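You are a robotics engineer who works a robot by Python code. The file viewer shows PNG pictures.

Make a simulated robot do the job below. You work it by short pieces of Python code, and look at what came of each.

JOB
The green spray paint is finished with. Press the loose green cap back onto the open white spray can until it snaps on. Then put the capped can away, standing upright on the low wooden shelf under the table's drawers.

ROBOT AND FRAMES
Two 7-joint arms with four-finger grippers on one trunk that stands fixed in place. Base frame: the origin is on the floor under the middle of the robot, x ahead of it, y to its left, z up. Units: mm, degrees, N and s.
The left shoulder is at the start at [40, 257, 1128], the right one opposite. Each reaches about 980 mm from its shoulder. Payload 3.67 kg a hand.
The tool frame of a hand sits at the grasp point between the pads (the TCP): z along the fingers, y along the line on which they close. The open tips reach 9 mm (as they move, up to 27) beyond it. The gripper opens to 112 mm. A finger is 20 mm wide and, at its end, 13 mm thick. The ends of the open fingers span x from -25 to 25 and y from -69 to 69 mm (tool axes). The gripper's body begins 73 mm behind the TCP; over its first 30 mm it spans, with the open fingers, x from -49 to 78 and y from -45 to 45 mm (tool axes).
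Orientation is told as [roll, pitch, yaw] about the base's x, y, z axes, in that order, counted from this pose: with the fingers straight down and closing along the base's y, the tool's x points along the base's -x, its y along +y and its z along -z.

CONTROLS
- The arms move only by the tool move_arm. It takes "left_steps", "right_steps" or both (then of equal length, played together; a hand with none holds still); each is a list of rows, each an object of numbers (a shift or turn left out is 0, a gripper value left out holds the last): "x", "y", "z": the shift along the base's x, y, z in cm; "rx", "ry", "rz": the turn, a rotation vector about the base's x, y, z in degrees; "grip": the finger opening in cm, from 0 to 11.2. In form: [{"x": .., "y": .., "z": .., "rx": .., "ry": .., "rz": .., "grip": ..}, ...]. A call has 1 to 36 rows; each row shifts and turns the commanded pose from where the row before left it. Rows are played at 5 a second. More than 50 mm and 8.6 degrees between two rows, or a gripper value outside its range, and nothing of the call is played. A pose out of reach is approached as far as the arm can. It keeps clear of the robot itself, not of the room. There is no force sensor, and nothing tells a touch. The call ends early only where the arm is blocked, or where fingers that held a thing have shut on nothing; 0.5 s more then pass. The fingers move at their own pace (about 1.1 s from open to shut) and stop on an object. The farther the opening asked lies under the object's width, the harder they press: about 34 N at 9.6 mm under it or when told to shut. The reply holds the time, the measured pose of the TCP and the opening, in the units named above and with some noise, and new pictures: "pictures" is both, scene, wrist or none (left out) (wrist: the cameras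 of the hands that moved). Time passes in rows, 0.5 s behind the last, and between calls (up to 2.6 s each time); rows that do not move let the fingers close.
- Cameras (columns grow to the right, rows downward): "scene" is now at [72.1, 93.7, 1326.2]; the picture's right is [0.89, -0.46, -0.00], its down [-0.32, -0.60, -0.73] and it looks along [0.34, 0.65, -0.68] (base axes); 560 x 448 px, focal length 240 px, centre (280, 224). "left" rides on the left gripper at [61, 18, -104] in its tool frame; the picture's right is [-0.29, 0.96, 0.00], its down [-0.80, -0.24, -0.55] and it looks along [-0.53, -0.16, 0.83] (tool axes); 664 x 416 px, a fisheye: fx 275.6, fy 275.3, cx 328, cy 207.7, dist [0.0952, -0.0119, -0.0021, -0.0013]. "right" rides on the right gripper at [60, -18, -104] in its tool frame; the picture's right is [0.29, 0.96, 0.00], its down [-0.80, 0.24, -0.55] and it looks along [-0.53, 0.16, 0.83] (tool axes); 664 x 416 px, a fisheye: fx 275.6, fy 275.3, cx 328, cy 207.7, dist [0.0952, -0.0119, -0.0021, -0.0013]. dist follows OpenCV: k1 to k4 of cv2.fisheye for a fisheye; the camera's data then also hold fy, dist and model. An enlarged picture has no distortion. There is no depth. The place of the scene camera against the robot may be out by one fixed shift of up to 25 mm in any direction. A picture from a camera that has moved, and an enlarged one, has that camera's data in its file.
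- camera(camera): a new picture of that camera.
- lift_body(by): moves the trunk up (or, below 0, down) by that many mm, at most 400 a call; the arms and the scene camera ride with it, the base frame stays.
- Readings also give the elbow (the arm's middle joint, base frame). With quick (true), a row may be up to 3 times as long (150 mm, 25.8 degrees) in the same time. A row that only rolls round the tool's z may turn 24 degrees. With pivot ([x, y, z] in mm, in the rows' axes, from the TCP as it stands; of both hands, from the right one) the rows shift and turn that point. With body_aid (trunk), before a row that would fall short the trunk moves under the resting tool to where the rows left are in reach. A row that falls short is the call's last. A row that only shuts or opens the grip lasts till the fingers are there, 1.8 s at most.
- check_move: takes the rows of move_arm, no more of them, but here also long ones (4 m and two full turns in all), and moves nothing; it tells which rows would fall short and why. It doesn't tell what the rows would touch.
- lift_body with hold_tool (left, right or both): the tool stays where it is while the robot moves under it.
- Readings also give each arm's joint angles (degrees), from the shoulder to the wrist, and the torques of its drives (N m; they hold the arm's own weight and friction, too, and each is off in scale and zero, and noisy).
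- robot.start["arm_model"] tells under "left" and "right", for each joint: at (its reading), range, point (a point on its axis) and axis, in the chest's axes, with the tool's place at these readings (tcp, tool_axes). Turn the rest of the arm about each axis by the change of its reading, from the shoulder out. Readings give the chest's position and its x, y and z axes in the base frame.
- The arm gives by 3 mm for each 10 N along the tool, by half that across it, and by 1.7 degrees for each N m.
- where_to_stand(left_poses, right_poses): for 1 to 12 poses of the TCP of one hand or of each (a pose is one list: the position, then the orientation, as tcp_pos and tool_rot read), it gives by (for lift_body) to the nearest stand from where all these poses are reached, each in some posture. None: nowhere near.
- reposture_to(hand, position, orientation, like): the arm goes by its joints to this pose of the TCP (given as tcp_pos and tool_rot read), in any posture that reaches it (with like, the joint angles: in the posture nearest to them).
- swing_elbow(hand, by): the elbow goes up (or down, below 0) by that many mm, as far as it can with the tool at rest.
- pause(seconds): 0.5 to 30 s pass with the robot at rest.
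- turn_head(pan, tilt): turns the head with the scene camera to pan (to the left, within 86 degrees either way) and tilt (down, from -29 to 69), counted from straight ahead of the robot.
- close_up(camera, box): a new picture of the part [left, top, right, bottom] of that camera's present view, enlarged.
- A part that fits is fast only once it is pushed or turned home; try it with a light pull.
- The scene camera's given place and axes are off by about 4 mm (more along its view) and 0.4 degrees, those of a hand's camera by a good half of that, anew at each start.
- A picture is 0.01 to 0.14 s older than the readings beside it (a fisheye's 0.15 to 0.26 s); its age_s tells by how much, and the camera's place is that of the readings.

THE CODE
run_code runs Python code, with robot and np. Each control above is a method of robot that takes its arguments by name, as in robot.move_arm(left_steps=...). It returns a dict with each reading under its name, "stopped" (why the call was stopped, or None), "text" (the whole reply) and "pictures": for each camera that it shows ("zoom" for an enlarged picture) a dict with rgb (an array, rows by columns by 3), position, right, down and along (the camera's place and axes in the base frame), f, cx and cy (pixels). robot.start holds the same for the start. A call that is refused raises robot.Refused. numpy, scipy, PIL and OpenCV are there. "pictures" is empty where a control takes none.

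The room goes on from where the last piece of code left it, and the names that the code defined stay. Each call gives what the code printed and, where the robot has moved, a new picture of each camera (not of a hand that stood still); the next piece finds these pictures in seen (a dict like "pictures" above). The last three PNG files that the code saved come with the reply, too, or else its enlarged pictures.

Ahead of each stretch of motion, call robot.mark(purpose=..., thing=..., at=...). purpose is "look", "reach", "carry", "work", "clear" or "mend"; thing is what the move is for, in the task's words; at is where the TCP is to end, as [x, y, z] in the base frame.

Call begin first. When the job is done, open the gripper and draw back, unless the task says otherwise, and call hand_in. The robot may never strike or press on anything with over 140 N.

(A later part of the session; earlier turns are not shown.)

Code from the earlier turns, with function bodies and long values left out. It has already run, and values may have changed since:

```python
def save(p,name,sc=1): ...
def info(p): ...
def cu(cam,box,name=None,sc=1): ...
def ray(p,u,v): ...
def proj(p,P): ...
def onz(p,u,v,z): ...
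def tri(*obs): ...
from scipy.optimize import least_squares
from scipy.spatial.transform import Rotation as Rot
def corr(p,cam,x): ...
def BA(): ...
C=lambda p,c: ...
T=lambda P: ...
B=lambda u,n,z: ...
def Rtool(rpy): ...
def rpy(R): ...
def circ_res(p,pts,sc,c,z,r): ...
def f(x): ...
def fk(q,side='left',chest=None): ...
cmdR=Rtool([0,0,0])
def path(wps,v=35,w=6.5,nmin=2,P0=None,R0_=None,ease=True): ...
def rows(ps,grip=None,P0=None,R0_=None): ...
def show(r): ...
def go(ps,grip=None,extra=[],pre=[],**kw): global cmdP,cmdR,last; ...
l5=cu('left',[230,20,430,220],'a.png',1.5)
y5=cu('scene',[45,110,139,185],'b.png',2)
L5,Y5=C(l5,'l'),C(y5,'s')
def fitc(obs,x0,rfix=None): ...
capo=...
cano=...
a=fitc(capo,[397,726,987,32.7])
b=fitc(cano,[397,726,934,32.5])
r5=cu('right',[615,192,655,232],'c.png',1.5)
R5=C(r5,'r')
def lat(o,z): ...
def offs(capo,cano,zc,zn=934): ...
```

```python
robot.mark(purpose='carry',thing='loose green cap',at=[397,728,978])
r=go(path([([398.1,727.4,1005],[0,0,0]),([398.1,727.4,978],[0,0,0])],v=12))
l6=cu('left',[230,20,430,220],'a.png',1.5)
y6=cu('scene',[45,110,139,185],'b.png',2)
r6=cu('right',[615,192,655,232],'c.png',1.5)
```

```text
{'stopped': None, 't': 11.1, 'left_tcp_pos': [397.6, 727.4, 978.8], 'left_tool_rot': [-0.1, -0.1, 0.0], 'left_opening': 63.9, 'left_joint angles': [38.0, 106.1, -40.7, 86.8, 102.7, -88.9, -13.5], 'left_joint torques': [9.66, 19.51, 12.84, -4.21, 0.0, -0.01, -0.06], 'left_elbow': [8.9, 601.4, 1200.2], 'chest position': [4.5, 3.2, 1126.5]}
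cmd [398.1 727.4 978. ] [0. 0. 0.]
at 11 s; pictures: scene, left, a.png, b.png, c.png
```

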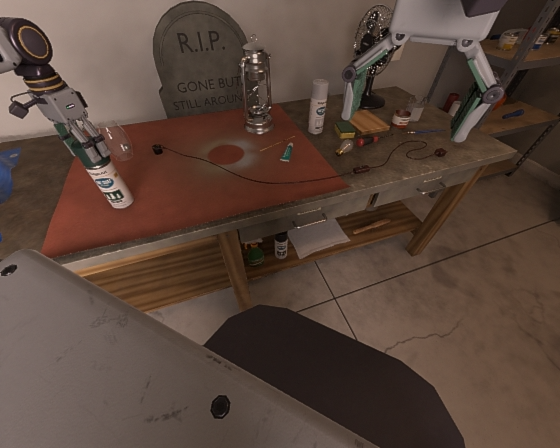

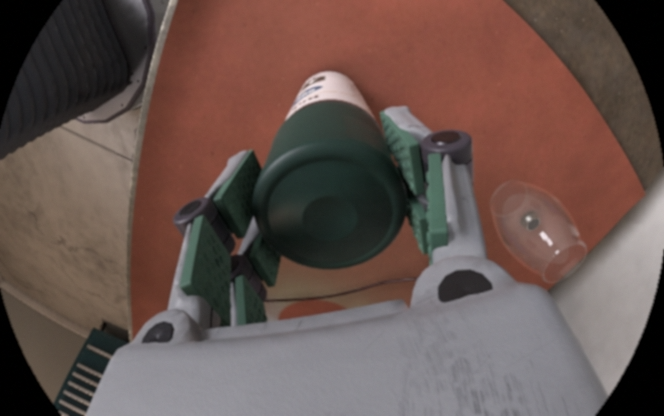

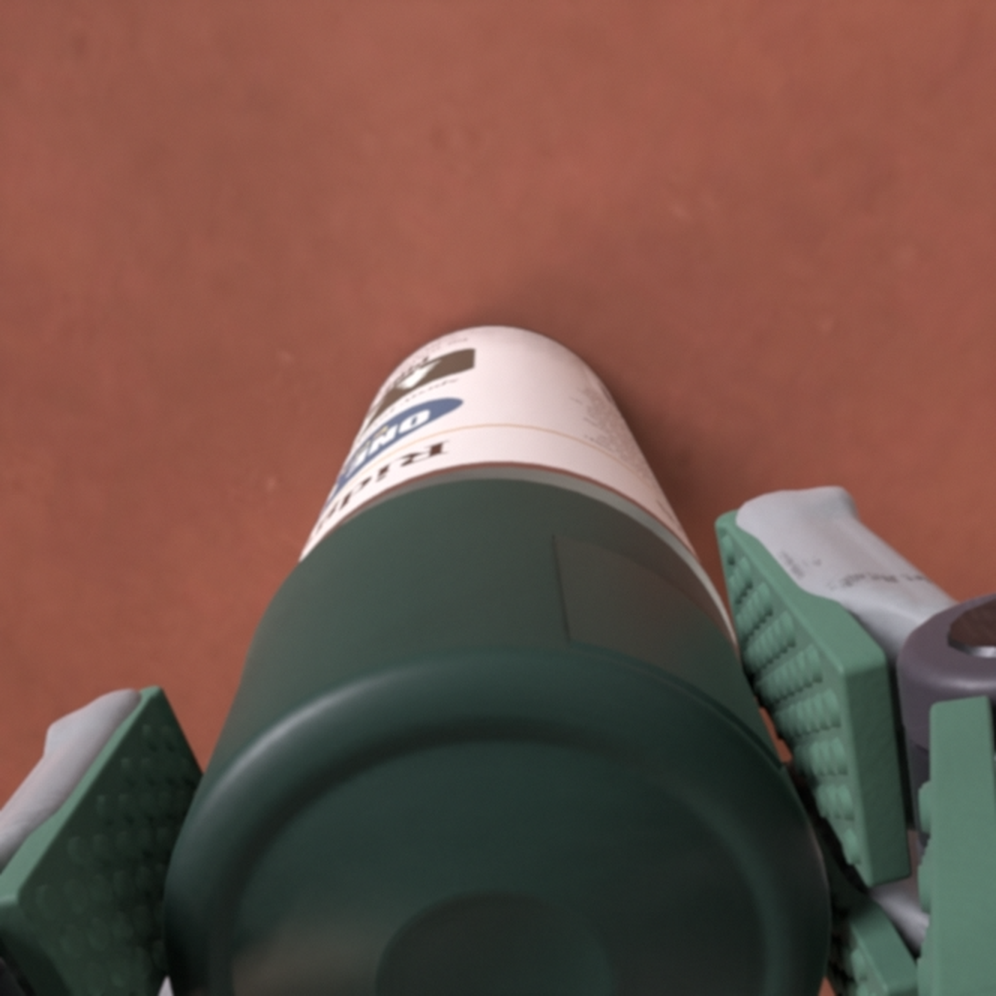

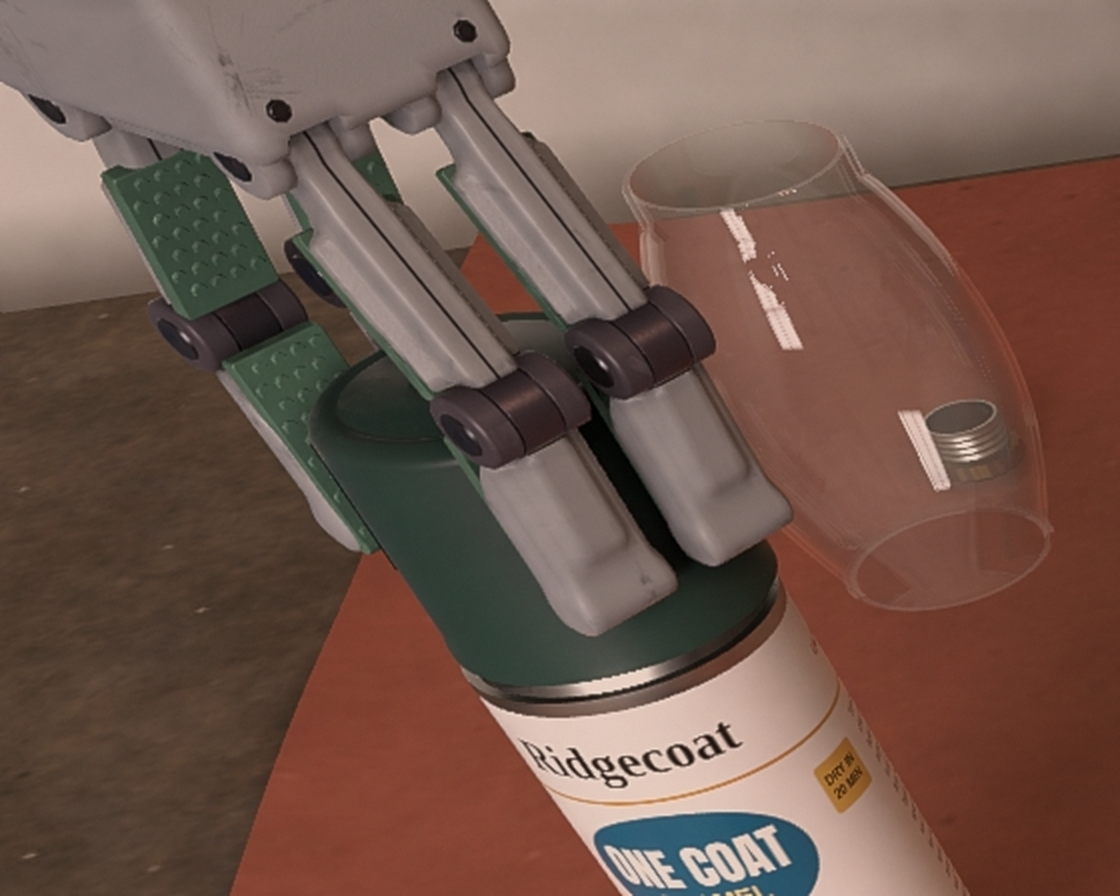

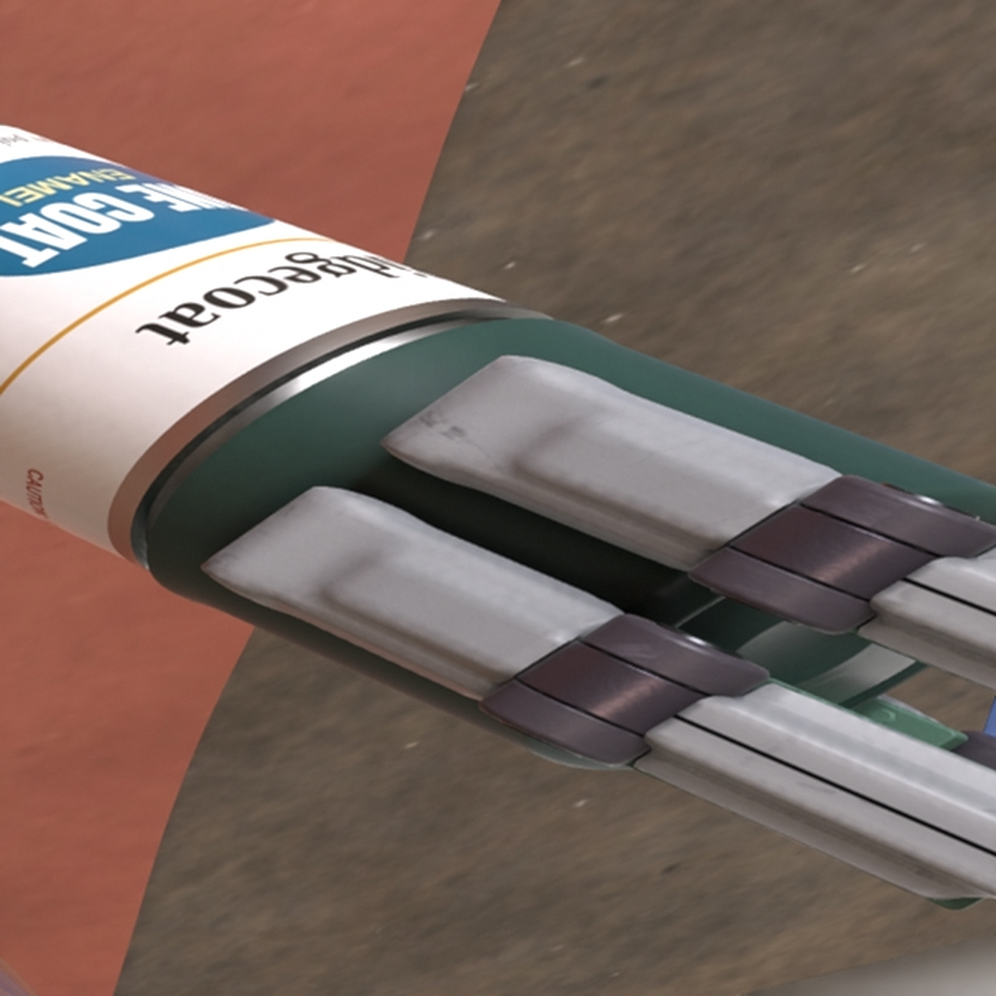

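```python
robot.mark(purpose='work',thing='green cap on the spray can',at=[398,728,972])
pre_press=last
r=go(path([([398.2,727.9,975],[0,0,0]),([398.2,727.9,960],[0,0,0])],v=3))
l7=cu('left',[230,20,430,220],'a.png',1.5)
y7=cu('scene',[45,110,139,185],'b.png',2)
r7=cu('right',[615,192,655,232],'c.png',1.5)
def force(r,r0):
    q=np.array(r['left_joint angles']);J=np.array([(fk(q+np.eye(7)[i]*0.01)[0]-fk(q)[0])/np.radians(0.01)/1000 for i in range(7)])
    return np.linalg.lstsq(J,np.array(r['left_joint torques'])-np.array(r0['left_joint torques']),rcond=None)[0]
print(force(r,pre_press))
```

```text
{'stopped': None, 't': 12.9, 'left_tcp_pos': [397.4, 728.0, 970.7], 'left_tool_rot': [0.0, -0.6, 0.1], 'left_opening': 63.9, 'left_joint angles': [37.9, 106.0, -42.0, 86.7, 102.7, -87.1, -13.8], 'left_joint torques': [2.25, 12.74, 4.67, -2.78, -0.25, 0.1, -0.04], 'left_elbow': [11.9, 599.2, 1201.5], 'chest position': [2.5, 0.8, 1125.8]}
cmd [398.2 727.9 960. ] [0. 0. 0.]
[ -0.182   1.095 -19.707]
at 14 s; pictures: scene, left, a.png, b.png, c.png
```

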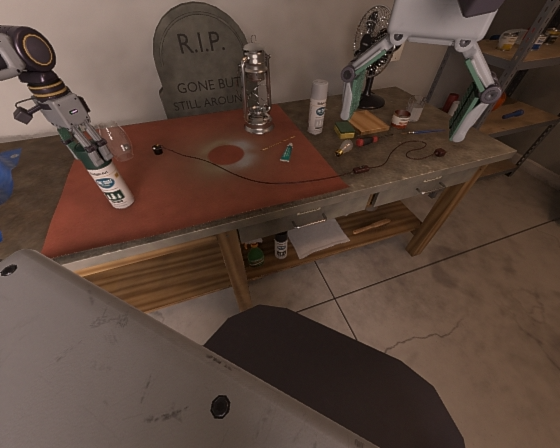

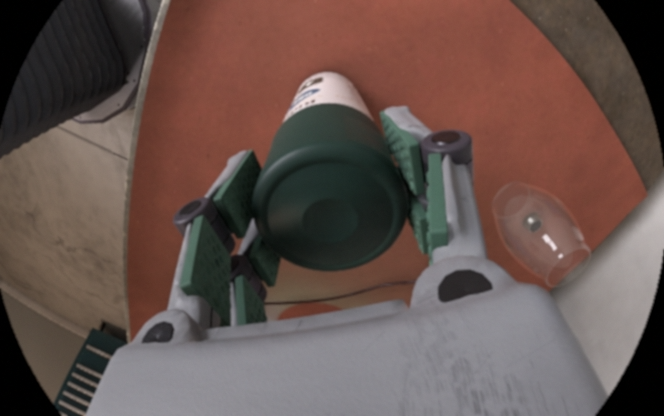

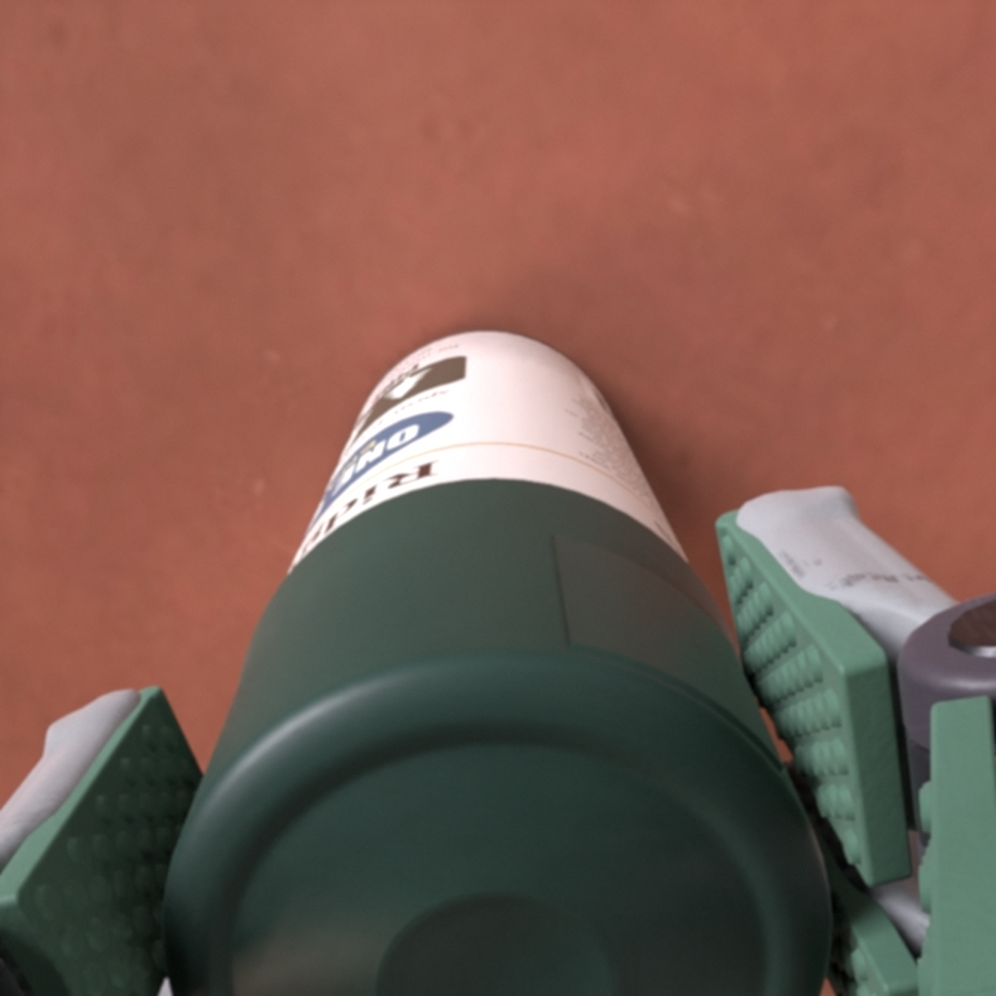

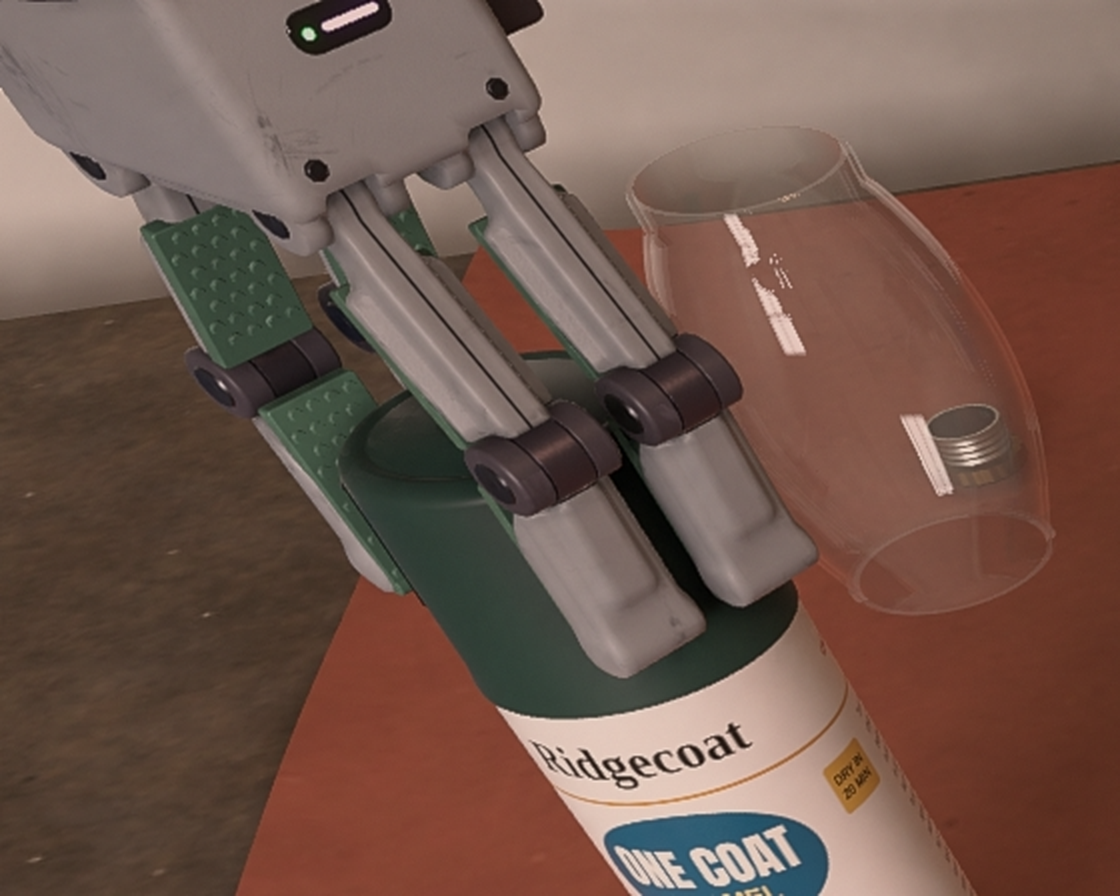

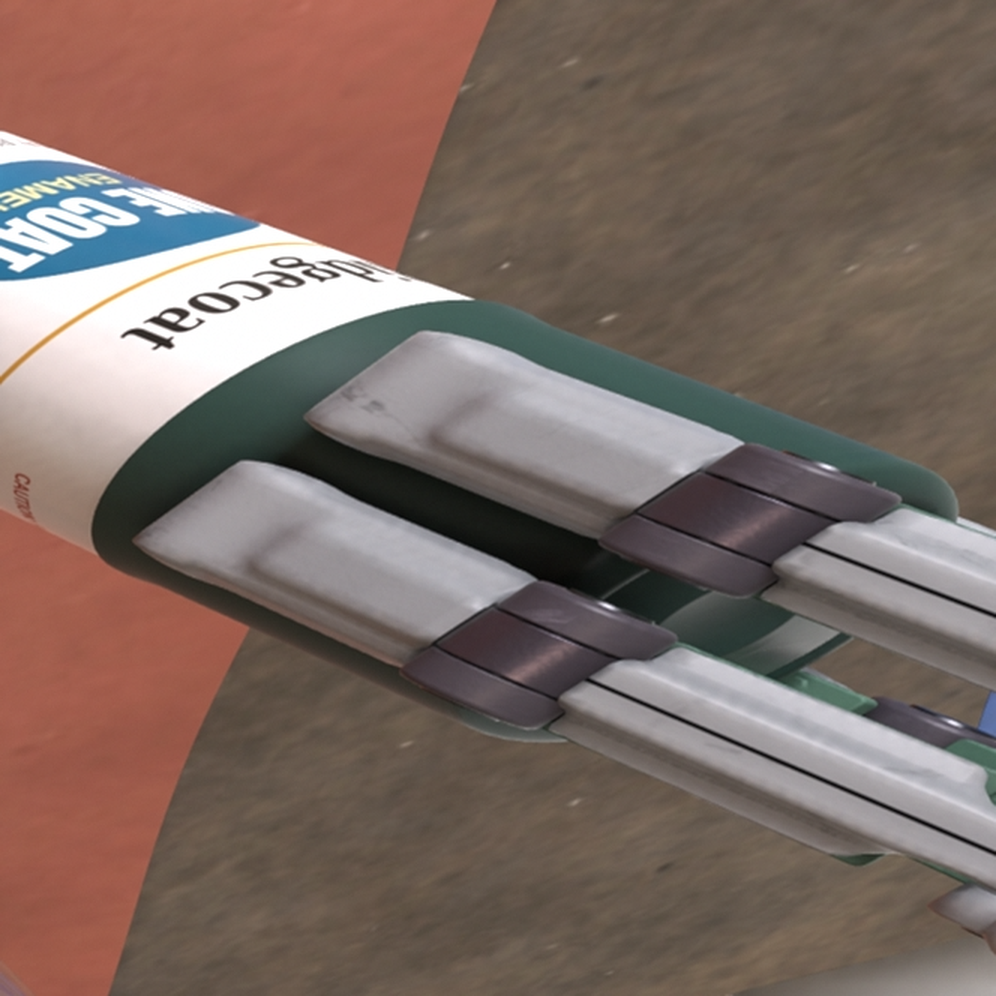

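```python
robot.mark(purpose='work',thing='green cap on the spray can',at=[398,728,980])
r=go(path([([398.2,727.9,980],[0,0,0])],v=6))
l8=cu('left',[230,20,430,220],'a.png',1.5)
y8=cu('scene',[45,125,165,221],'b.png',2)
print(force(r,pre_press))
```

```text
{'stopped': None, 't': 15.4, 'left_tcp_pos': [398.5, 728.4, 978.1], 'left_tool_rot': [-0.1, 0.0, 0.1], 'left_opening': 63.9, 'left_joint angles': [38.0, 106.0, -40.7, 86.7, 102.6, -88.8, -13.6], 'left_joint torques': [11.15, 20.79, 14.67, -4.27, -0.08, -0.03, -0.05], 'left_elbow': [12.0, 600.4, 1201.2], 'chest position': [4.7, 3.0, 1126.0]}
cmd [398.2 727.9 980. ] [0. 0. 0.]
[ 0.184 -0.515  4.116]
at 15 s; pictures: scene, left, a.png, b.png
```

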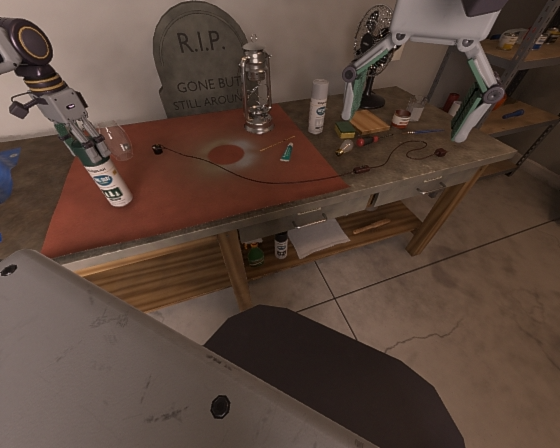

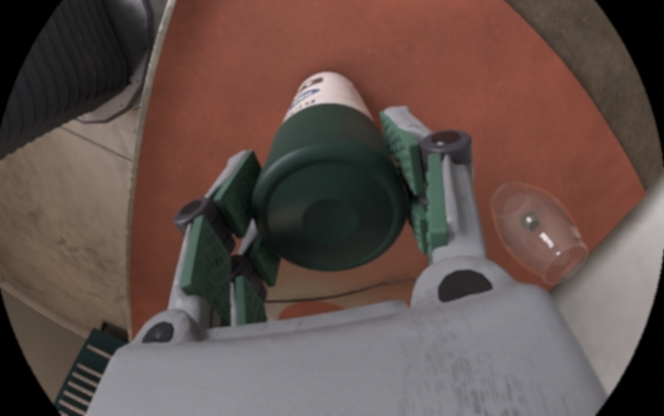

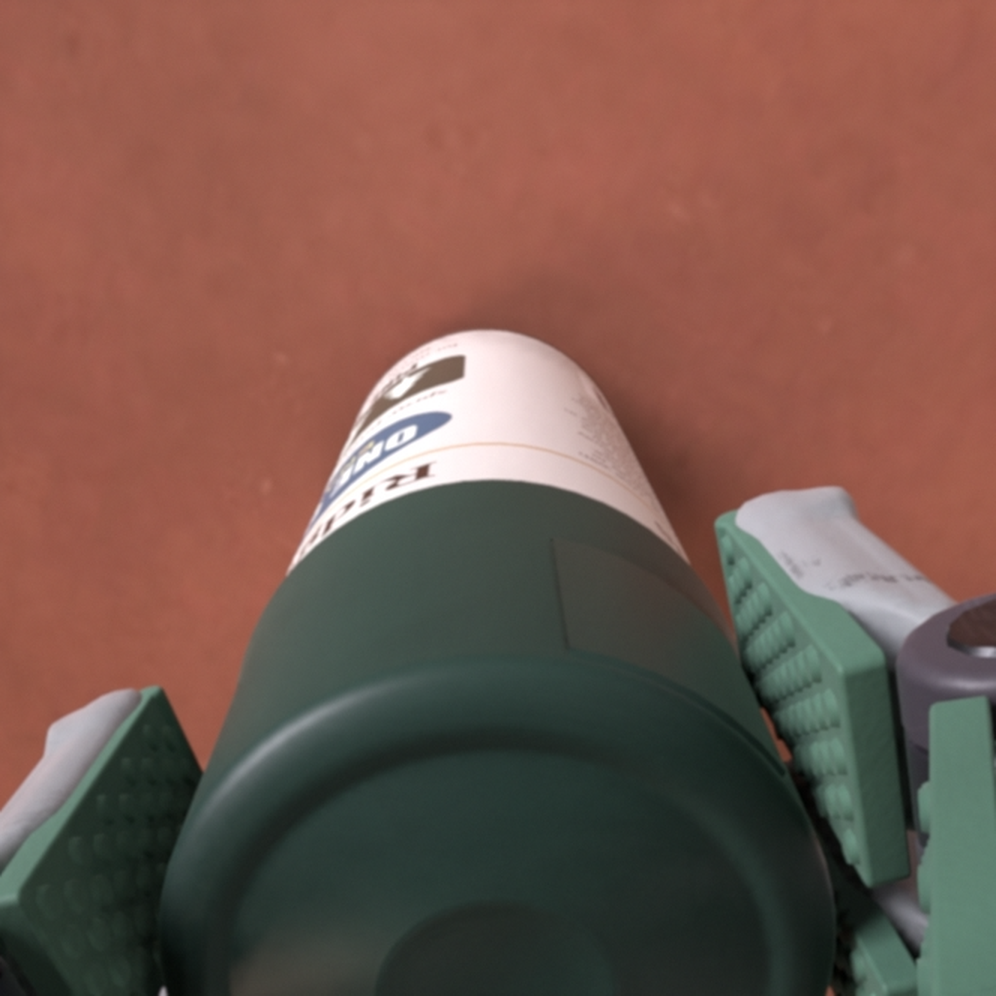

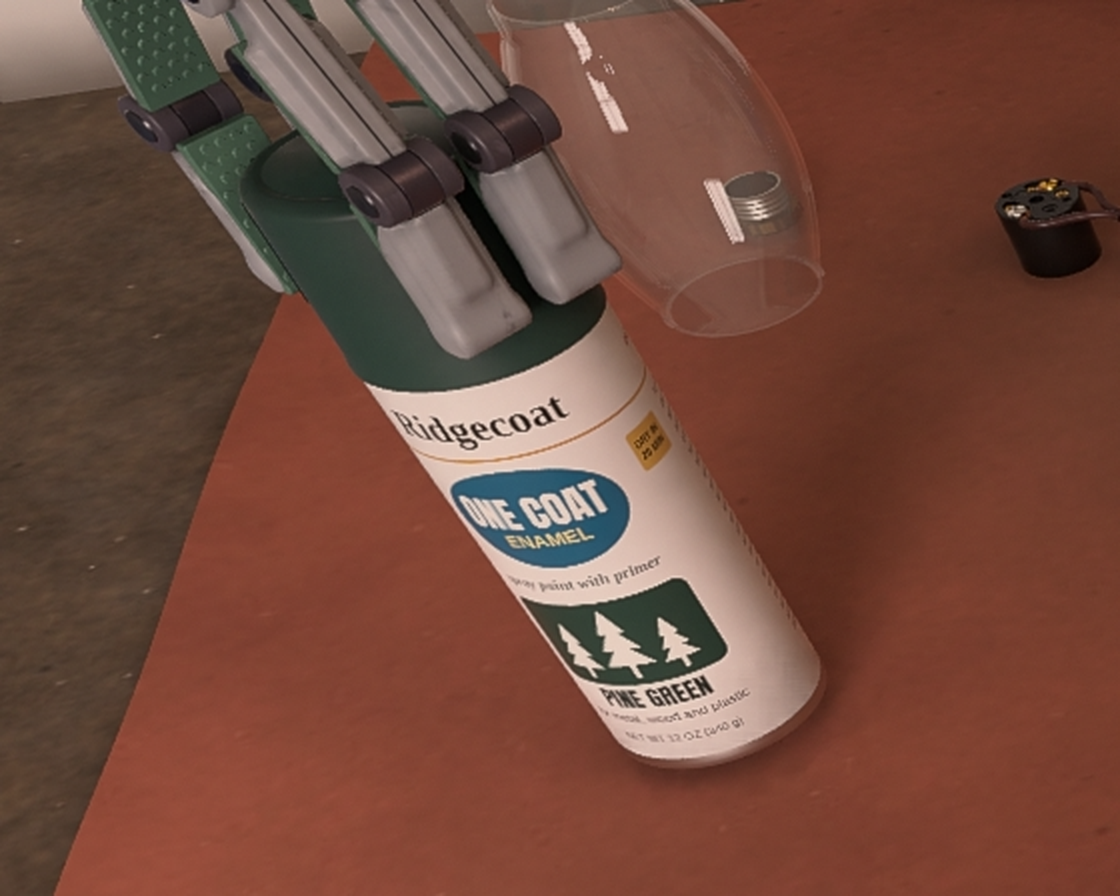

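```python
canc=np.array([398.6,727.0])
hd=40;h=np.array([np.cos(np.radians(hd)),np.sin(np.radians(hd))])
G=np.r_[canc-5*h,903]
P1=np.array([398.2,727.9,971.])
reg=path([(np.r_[canc-10*h,945],[0,-35,22]),(G,[0,-60,hd])],P0=P1,w=7)
for p,Rm in reg:
    th=np.linspace(0,2*np.pi,36);pts=np.c_[canc[0]+33*np.cos(th),canc[1]+33*np.sin(th),np.full(36,987)]
    t=(pts-p)@Rm;i=t[:,2].argmin();print(p.round(0),rpy(Rm).round(0),t[i].round(0),np.abs(t[:,1]).max().round(0))
route=[(G+[0,0,35],Rtool([0,-60,40])),(B(-30,690,938),Rtool([0,-60,33])),(B(175,535,930),Rtool([0,-60,25])),(B(180,525,760),Rtool([0,-60,25])),(B(175,530,600),Rtool([0,-60,30])),(B(236,757,600),Rtool([0,-60,30])),(B(236,757,580),Rtool([0,-60,30]))]
c=robot.check_move(left_steps=rows([(P1,cmdR)]+reg+route));print(c)
for q4 in (120,130,140,144):
    q=np.array(last['left_joint angles']);q[3]=q4;pp=fk(q)[2];print(q4,np.linalg.norm(pp[5]-pp[1]))
```

```text
[397. 727. 970.] [ 0. -2.  1.] [ 31.  -3. -18.] 33.0
[396. 726. 969.] [ 0. -6.  3.] [ 28.  -0. -21.] 34.0
[394. 724. 966.] [  0. -11.   7.] [ 24.   3. -26.] 35.0
[393. 723. 962.] [  0. -17.  10.] [ 18.   6. -32.] 36.0
[392. 722. 957.] [  0. -22.  14.] [ 12.   3. -37.] 37.0
[391. 721. 952.] [  0. -28.  17.] [  5.   5. -42.] 37.0
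[391. 721. 947.] [ -0. -33.  21.] [ -3.   0. -47.] 36.0
[391. 721. 941.] [ -0. -39.  25.] [-11.   2. -51.] 36.0
[391. 721. 933.] [  0. -44.  28.] [-21.   3. -55.] 35.0
[392. 722. 924.] [  0. -49.  32.] [-32.  -1. -60.] 34.0
[393. 722. 914.] [ -0. -55.  36.] [-45.   1. -64.] 33.0
[394. 723. 907.] [  0. -58.  39.] [-54.   2. -65.] 33.0
[395. 724. 903.] [ -0. -60.  40.] [-59.   2. -66.] 33.0
{'stopped': None, 'text': 'left hand would fall short: row 17 (row 17: joint 4 at its end (1 is at the shoulder); short by 202.0 mm and 6.0 degrees; another posture of the arm reaches the last pose; with body_aid the robot looks for a place from which the rows are in reach)', 'left hand would fall short': 'row 17 (row 17: joint 4 at its end (1 is at the shoulder); short by 202.0 mm and 6.0 degrees; another posture of the arm reaches the last pose; with body_aid the robot looks for a place from which the rows are in reach)', 'pictures': {}}
120 433.48357078919867
130 378.48495859445643
140 320.79204534733856
144 297.0823922391238
at 15 s; pictures: scene
```

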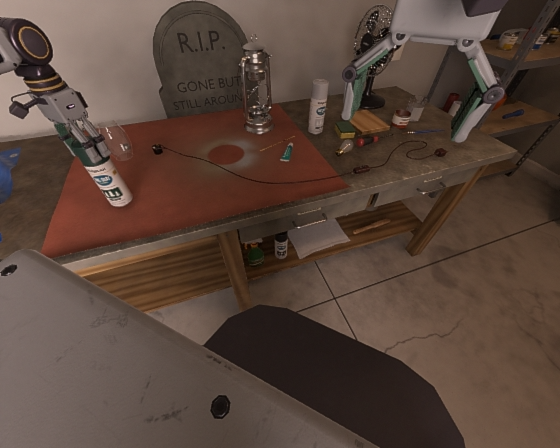

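```python
carry=[(G+[2,-2,35],[0,-60,40]),([515,560,940],[0,-60,33]),([545,385,938],[0,-60,27]),([524,232,930],[0,-60,22]),([515,230,840],[0,-60,22]),([503,240,700],[0,-60,26]),(B(175,530,600),[0,-60,30])]
route=[(np.array(p,float),Rtool(e)) for p,e in carry]+[(B(236,757,600),Rtool([0,-60,30])),(B(236,757,575),Rtool([0,-60,30]))]
c=robot.check_move(left_steps=rows([(P1,cmdR)]+reg+route));print(c)
for p,Rm in route:print(T(p),np.linalg.norm(p-221*Rm[:,2]-[40,257,1128]).round())
```

```text
{'stopped': None, 'text': 'every row is in reach', 'every row is in reach': '', 'pictures': {}}
[-235.4  789.3  938. ] 409.0
[-37.2 759.9 940. ] 380.0
[108.5 658.4 938. ] 346.0
[202.7 536.  930. ] 333.0
[197.8 528.2 840. ] 360.0
[182.3 526.7 700. ] 442.0
[175. 530. 600.] 522.0
[236. 757. 600.] 651.0
[236. 757. 575.] 667.0
at 15 s; pictures: scene
```

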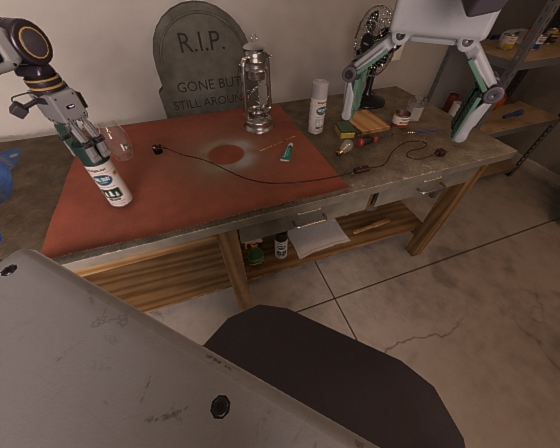

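```python
robot.mark(purpose='work',thing='capped spray can',at=[398,728,971])
r=go(path([([398.2,727.9,971.0],[0,0,0])],v=4,ease=False),extra=[{'grip':9.6}])
robot.mark(purpose='reach',thing='capped spray can',at=[float(round(v)) for v in G])
r=go(reg)
y9=cu('scene',[20,110,180,238],'b.png',2)
```

```text
{'stopped': None, 't': 16.7, 'left_tcp_pos': [399.0, 728.0, 970.9], 'left_tool_rot': [-0.1, 0.1, 0.1], 'left_opening': 95.5, 'left_joint angles': [37.9, 105.8, -41.4, 86.7, 102.6, -88.1, -13.6], 'left_joint torques': [9.73, 20.37, 12.41, -3.73, 0.02, 0.14, -0.02], 'left_elbow': [12.8, 600.5, 1202.4], 'chest position': [4.5, 2.7, 1126.0]}
cmd [398.2 727.9 971. ] [0. 0. 0.]
{'stopped': None, 't': 20.0, 'left_tcp_pos': [394.0, 723.6, 901.5], 'left_tool_rot': [0.0, -59.9, 40.0], 'left_opening': 95.5, 'left_joint angles': [73.1, 123.8, -97.0, 123.7, 16.2, -36.6, 88.3], 'left_joint torques': [1.96, 6.33, 12.1, -1.05, -0.99, 0.01, -0.01], 'left_elbow': [-121.7, 566.9, 1175.3], 'chest position': [3.2, 3.2, 1126.3]}
cmd [394.77  723.786 903.   ] [ -0. -60.  40.]
at 20 s; pictures: scene, left, b.png
```

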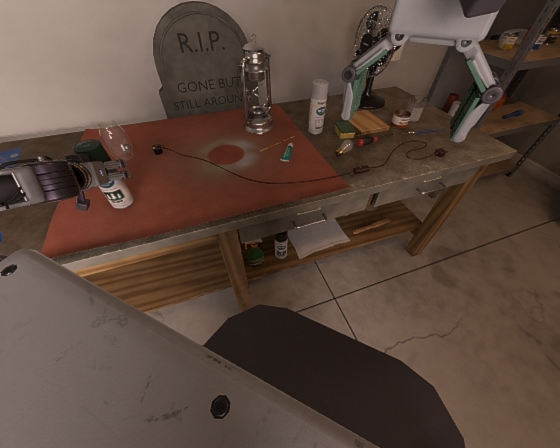

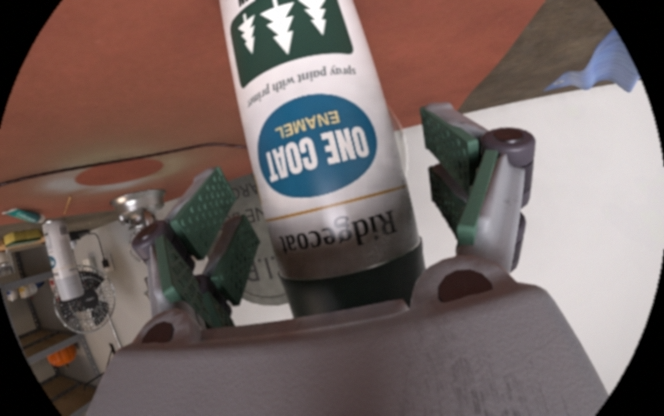

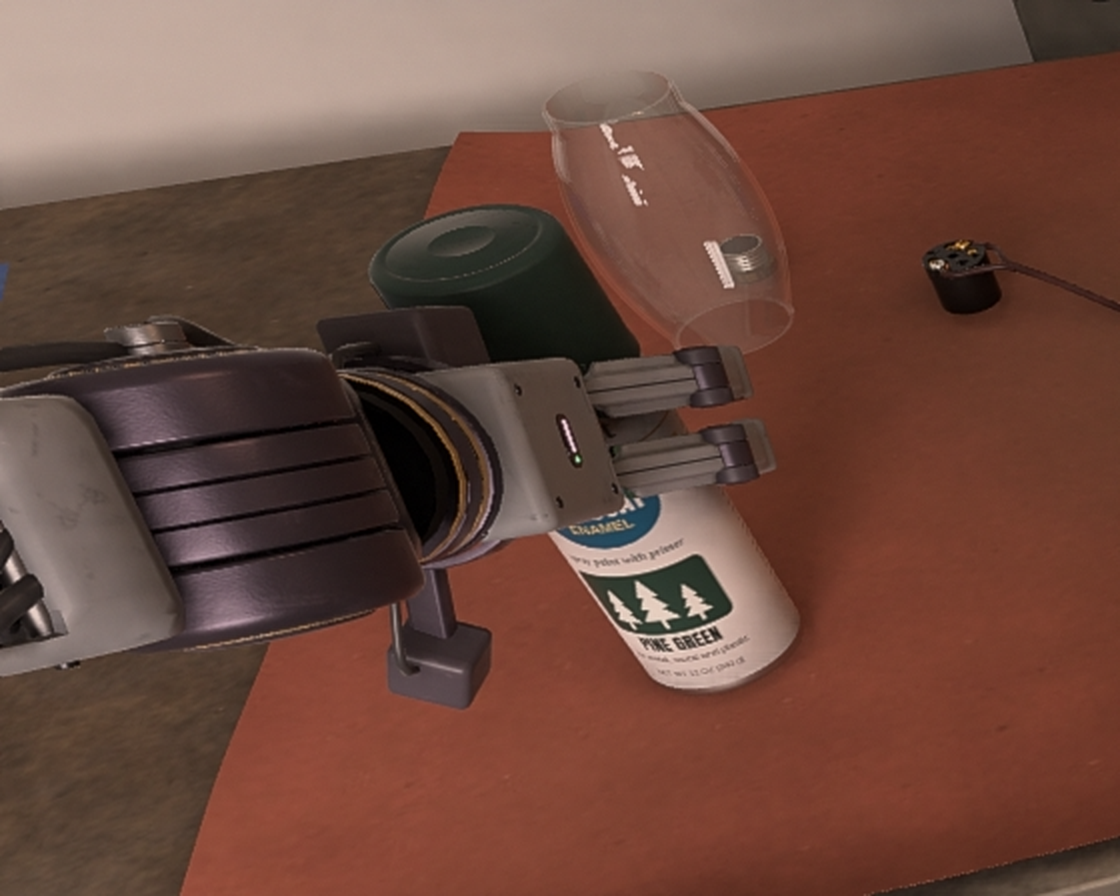

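```python
def cyl(p,a,b,r=32.5,sc=1):
    o,d1=ray(p,a[0]/sc,a[1]/sc);o,d2=ray(p,b[0]/sc,b[1]/sc)
    d1=d1[:2]/np.linalg.norm(d1[:2]);d2=d2[:2]/np.linalg.norm(d2[:2]);m=(d1+d2)/np.linalg.norm(d1+d2)
    return o[:2]+m*r/np.sin(np.arccos(d1@d2)/2)
Lc=C(seen['left'],'l')
print(cyl(Lc,(266,215),(408,185),32.2),cyl(Lc,(225,35),(360,20),32.2))
r9=cu('right',[345,125,440,200],'a.png',1.5)
y10=cu('scene',[225,210,319,285],'b.png',2)
```

```text
[395.614 728.555] [394.617 727.967]
at 20 s; pictures: a.png, b.png
```

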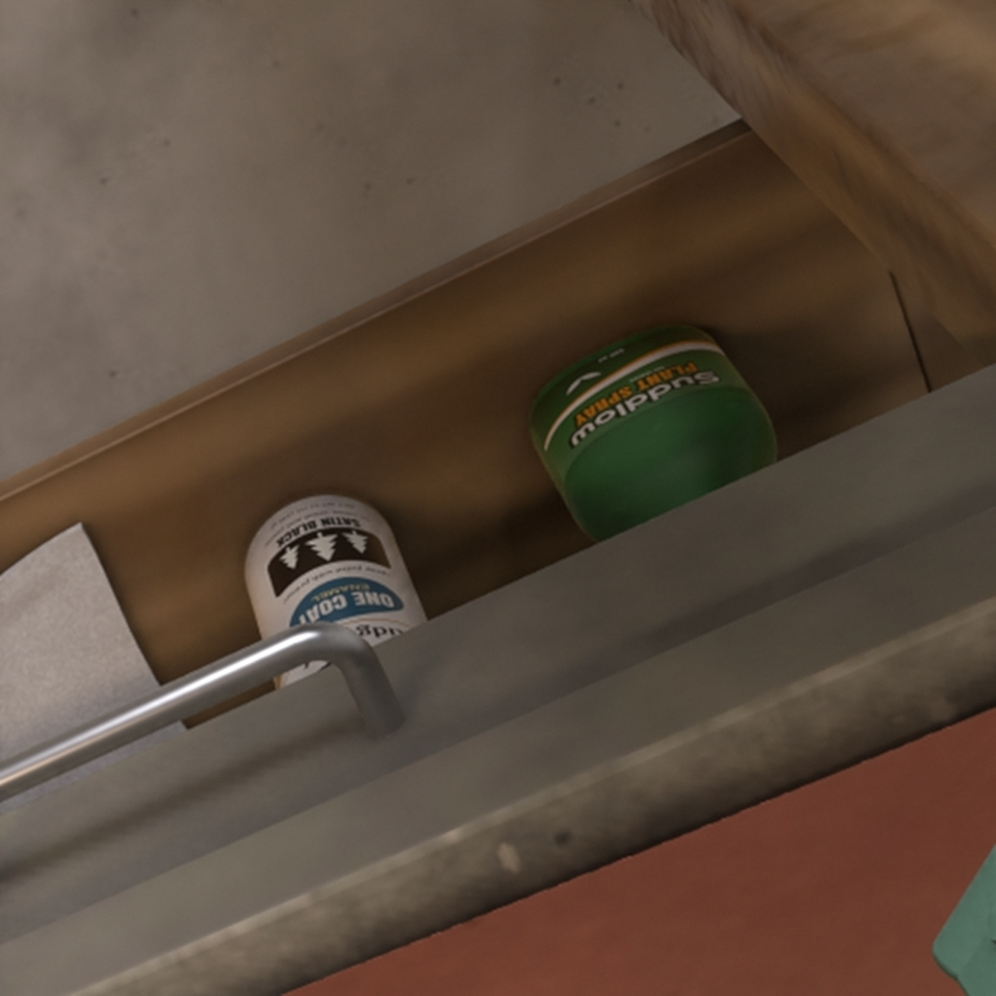

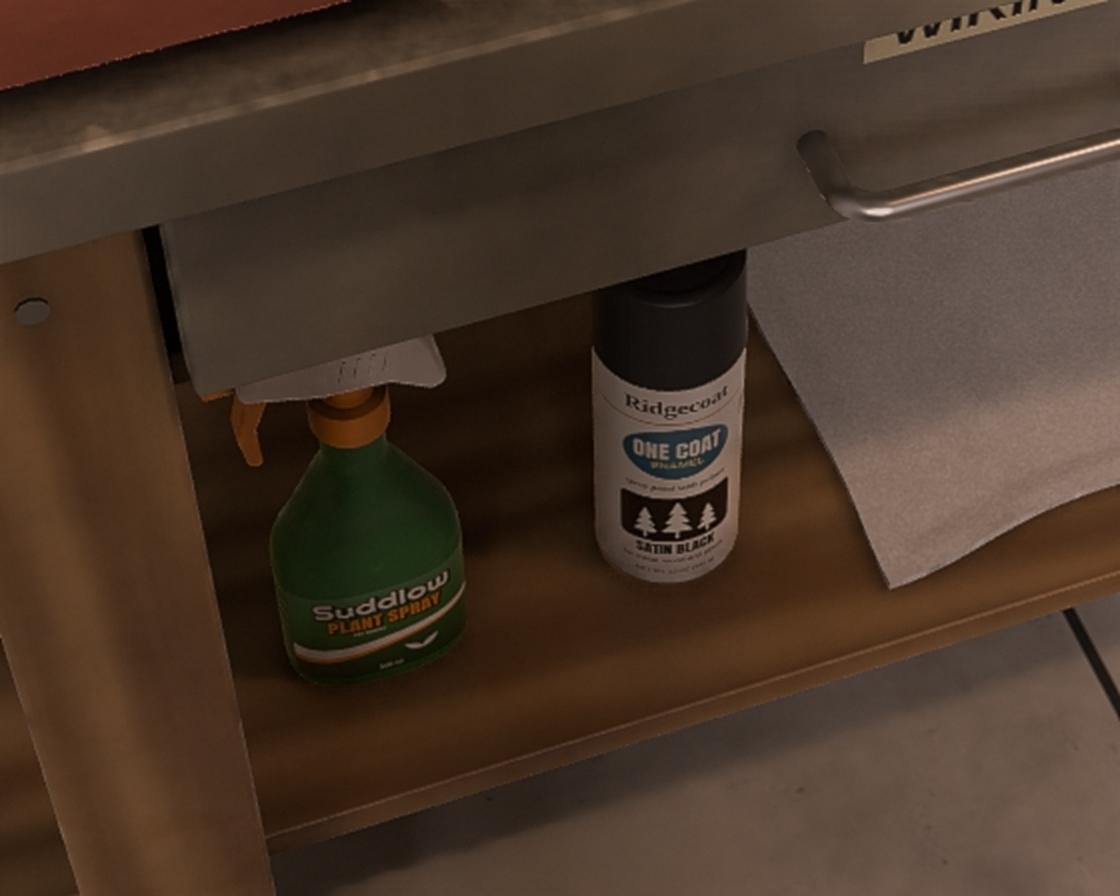

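```python
robot.mark(purpose='reach',thing='capped spray can',at=[394,725,903])
r=go([(G+[-0.6,0.8,0],cmdR)],grip=8.0,extra=[{'grip':5.0},{}])
grasp=r
Lg=robot.camera(camera='left')['pictures']['left'];save(Lg,'a.png')
assert 58<r['left_opening']<68
ps=path(carry,v=33)
c=robot.check_move(left_steps=rows(ps));print(len(ps),c['text'])
assert 'every row' in c['text']
robot.mark(purpose='carry',thing='capped spray can',at=[float(round(v)) for v in ps[-1][0]])
r=go(ps)
print('elbow',T(np.array(r['left_elbow'])))
```

```text
{'stopped': None, 't': 21.5, 'left_tcp_pos': [393.8, 724.3, 902.7], 'left_tool_rot': [0.3, -59.7, 39.9], 'left_opening': 66.1, 'left_joint angles': [72.9, 123.9, -96.8, 123.7, 16.6, -36.5, 88.0], 'left_joint torques': [1.69, 5.21, 12.54, -0.16, -0.97, 0.38, 0.03], 'left_elbow': [-122.1, 564.6, 1174.7], 'chest position': [3.0, 3.3, 1126.3]}
cmd [394.17  724.586 903.   ] [ -0. -60.  40.]
30 every row is in reach
{'stopped': None, 't': 27.9, 'left_tcp_pos': [502.3, 246.7, 598.9], 'left_tool_rot': [-0.6, -60.0, 30.5], 'left_opening': 66.1, 'left_joint angles': [47.4, 42.8, -104.7, 103.2, -12.3, -88.9, 124.9], 'left_joint torques': [19.89, 3.95, 9.7, 5.86, -1.89, -1.38, -0.13], 'left_elbow': [241.7, 471.6, 933.5], 'chest position': [5.1, 0.5, 1127.8]}
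cmd [500.26  247.518 600.   ] [ -0. -60.  30.]
elbow [-166.1  503.2  933.5]
at 28 s; pictures: scene, left, a.png
```

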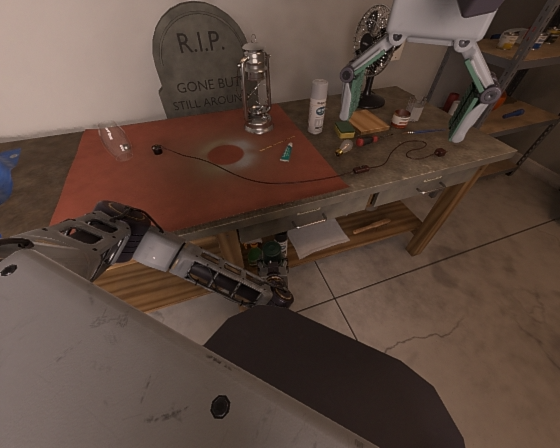

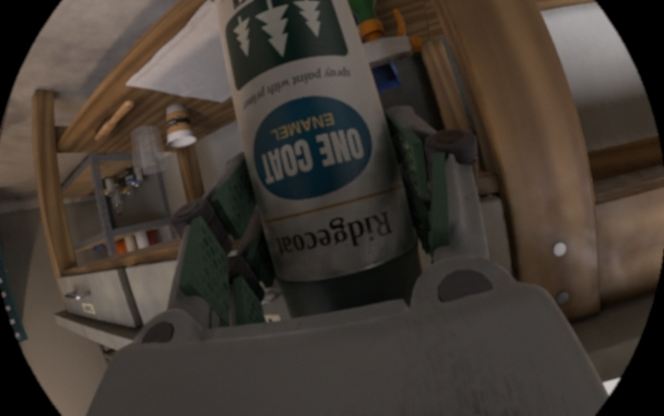

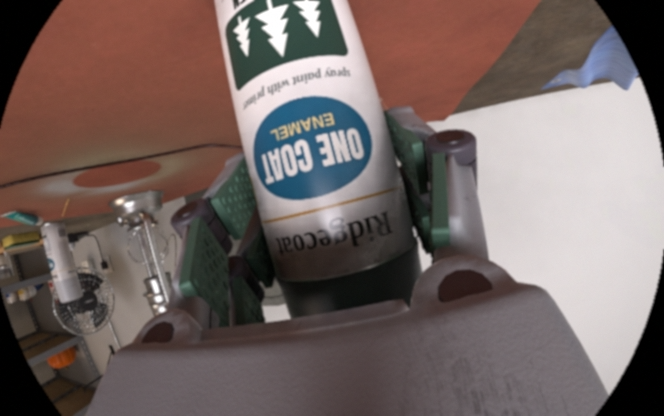

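```python
Rn=robot.camera(camera='right')['pictures']['right'];save(Rn,'a.png',2)
y11=cu('scene',[50,170,210,298],'b.png',2)
q=last['left_joint angles'];tcp,Rm,pp=fk(q,chest=last['chest position'])
print([T(p) for p in pp]);print(proj(C(Rn,'r'),pp)*2,proj(C(y11,'s'),pp)*2)
ax=(pp[5]-pp[1]);ax/=np.linalg.norm(ax)
for a in (-30,-20,-10,0,10):
    print(a,T(pp[1]+Rot.from_rotvec(ax*np.radians(a)).apply(pp[3]-pp[1])))
```

```text
[array([ -98.7,  155. , 1128.7]), array([-152.4,  207.9, 1128.7]), array([-163.5,  298.7, 1076.3]), array([-165.9,  501.8,  933.7]), array([-70.6, 467.4, 849.3]), array([127.5, 341. , 713.1]), array([139.7, 387.1, 685.8])]
[[1271.545 -305.515]
 [1365.719 -197.788]
 [1364.146  -51.802]
 [1239.811  192.245]
 [1094.602  164.112]
 [ 810.642   95.681]
 [ 810.373  140.228]] [[-276.766 1770.315]
 [-736.513 1339.95 ]
 [-143.62   814.389]
 [ 453.477  443.116]
 [ 892.653  607.941]
 [1590.843  936.824]
 [1582.63   849.884]]
-30 [-240.6  412.1  854.6]
-20 [-221.2  447.9  879.1]
-10 [-196.1  478.1  905.8]
0 [-165.9  501.8  933.7]
10 [-131.6  518.4  962.1]
at 28 s; pictures: a.png, b.png
```

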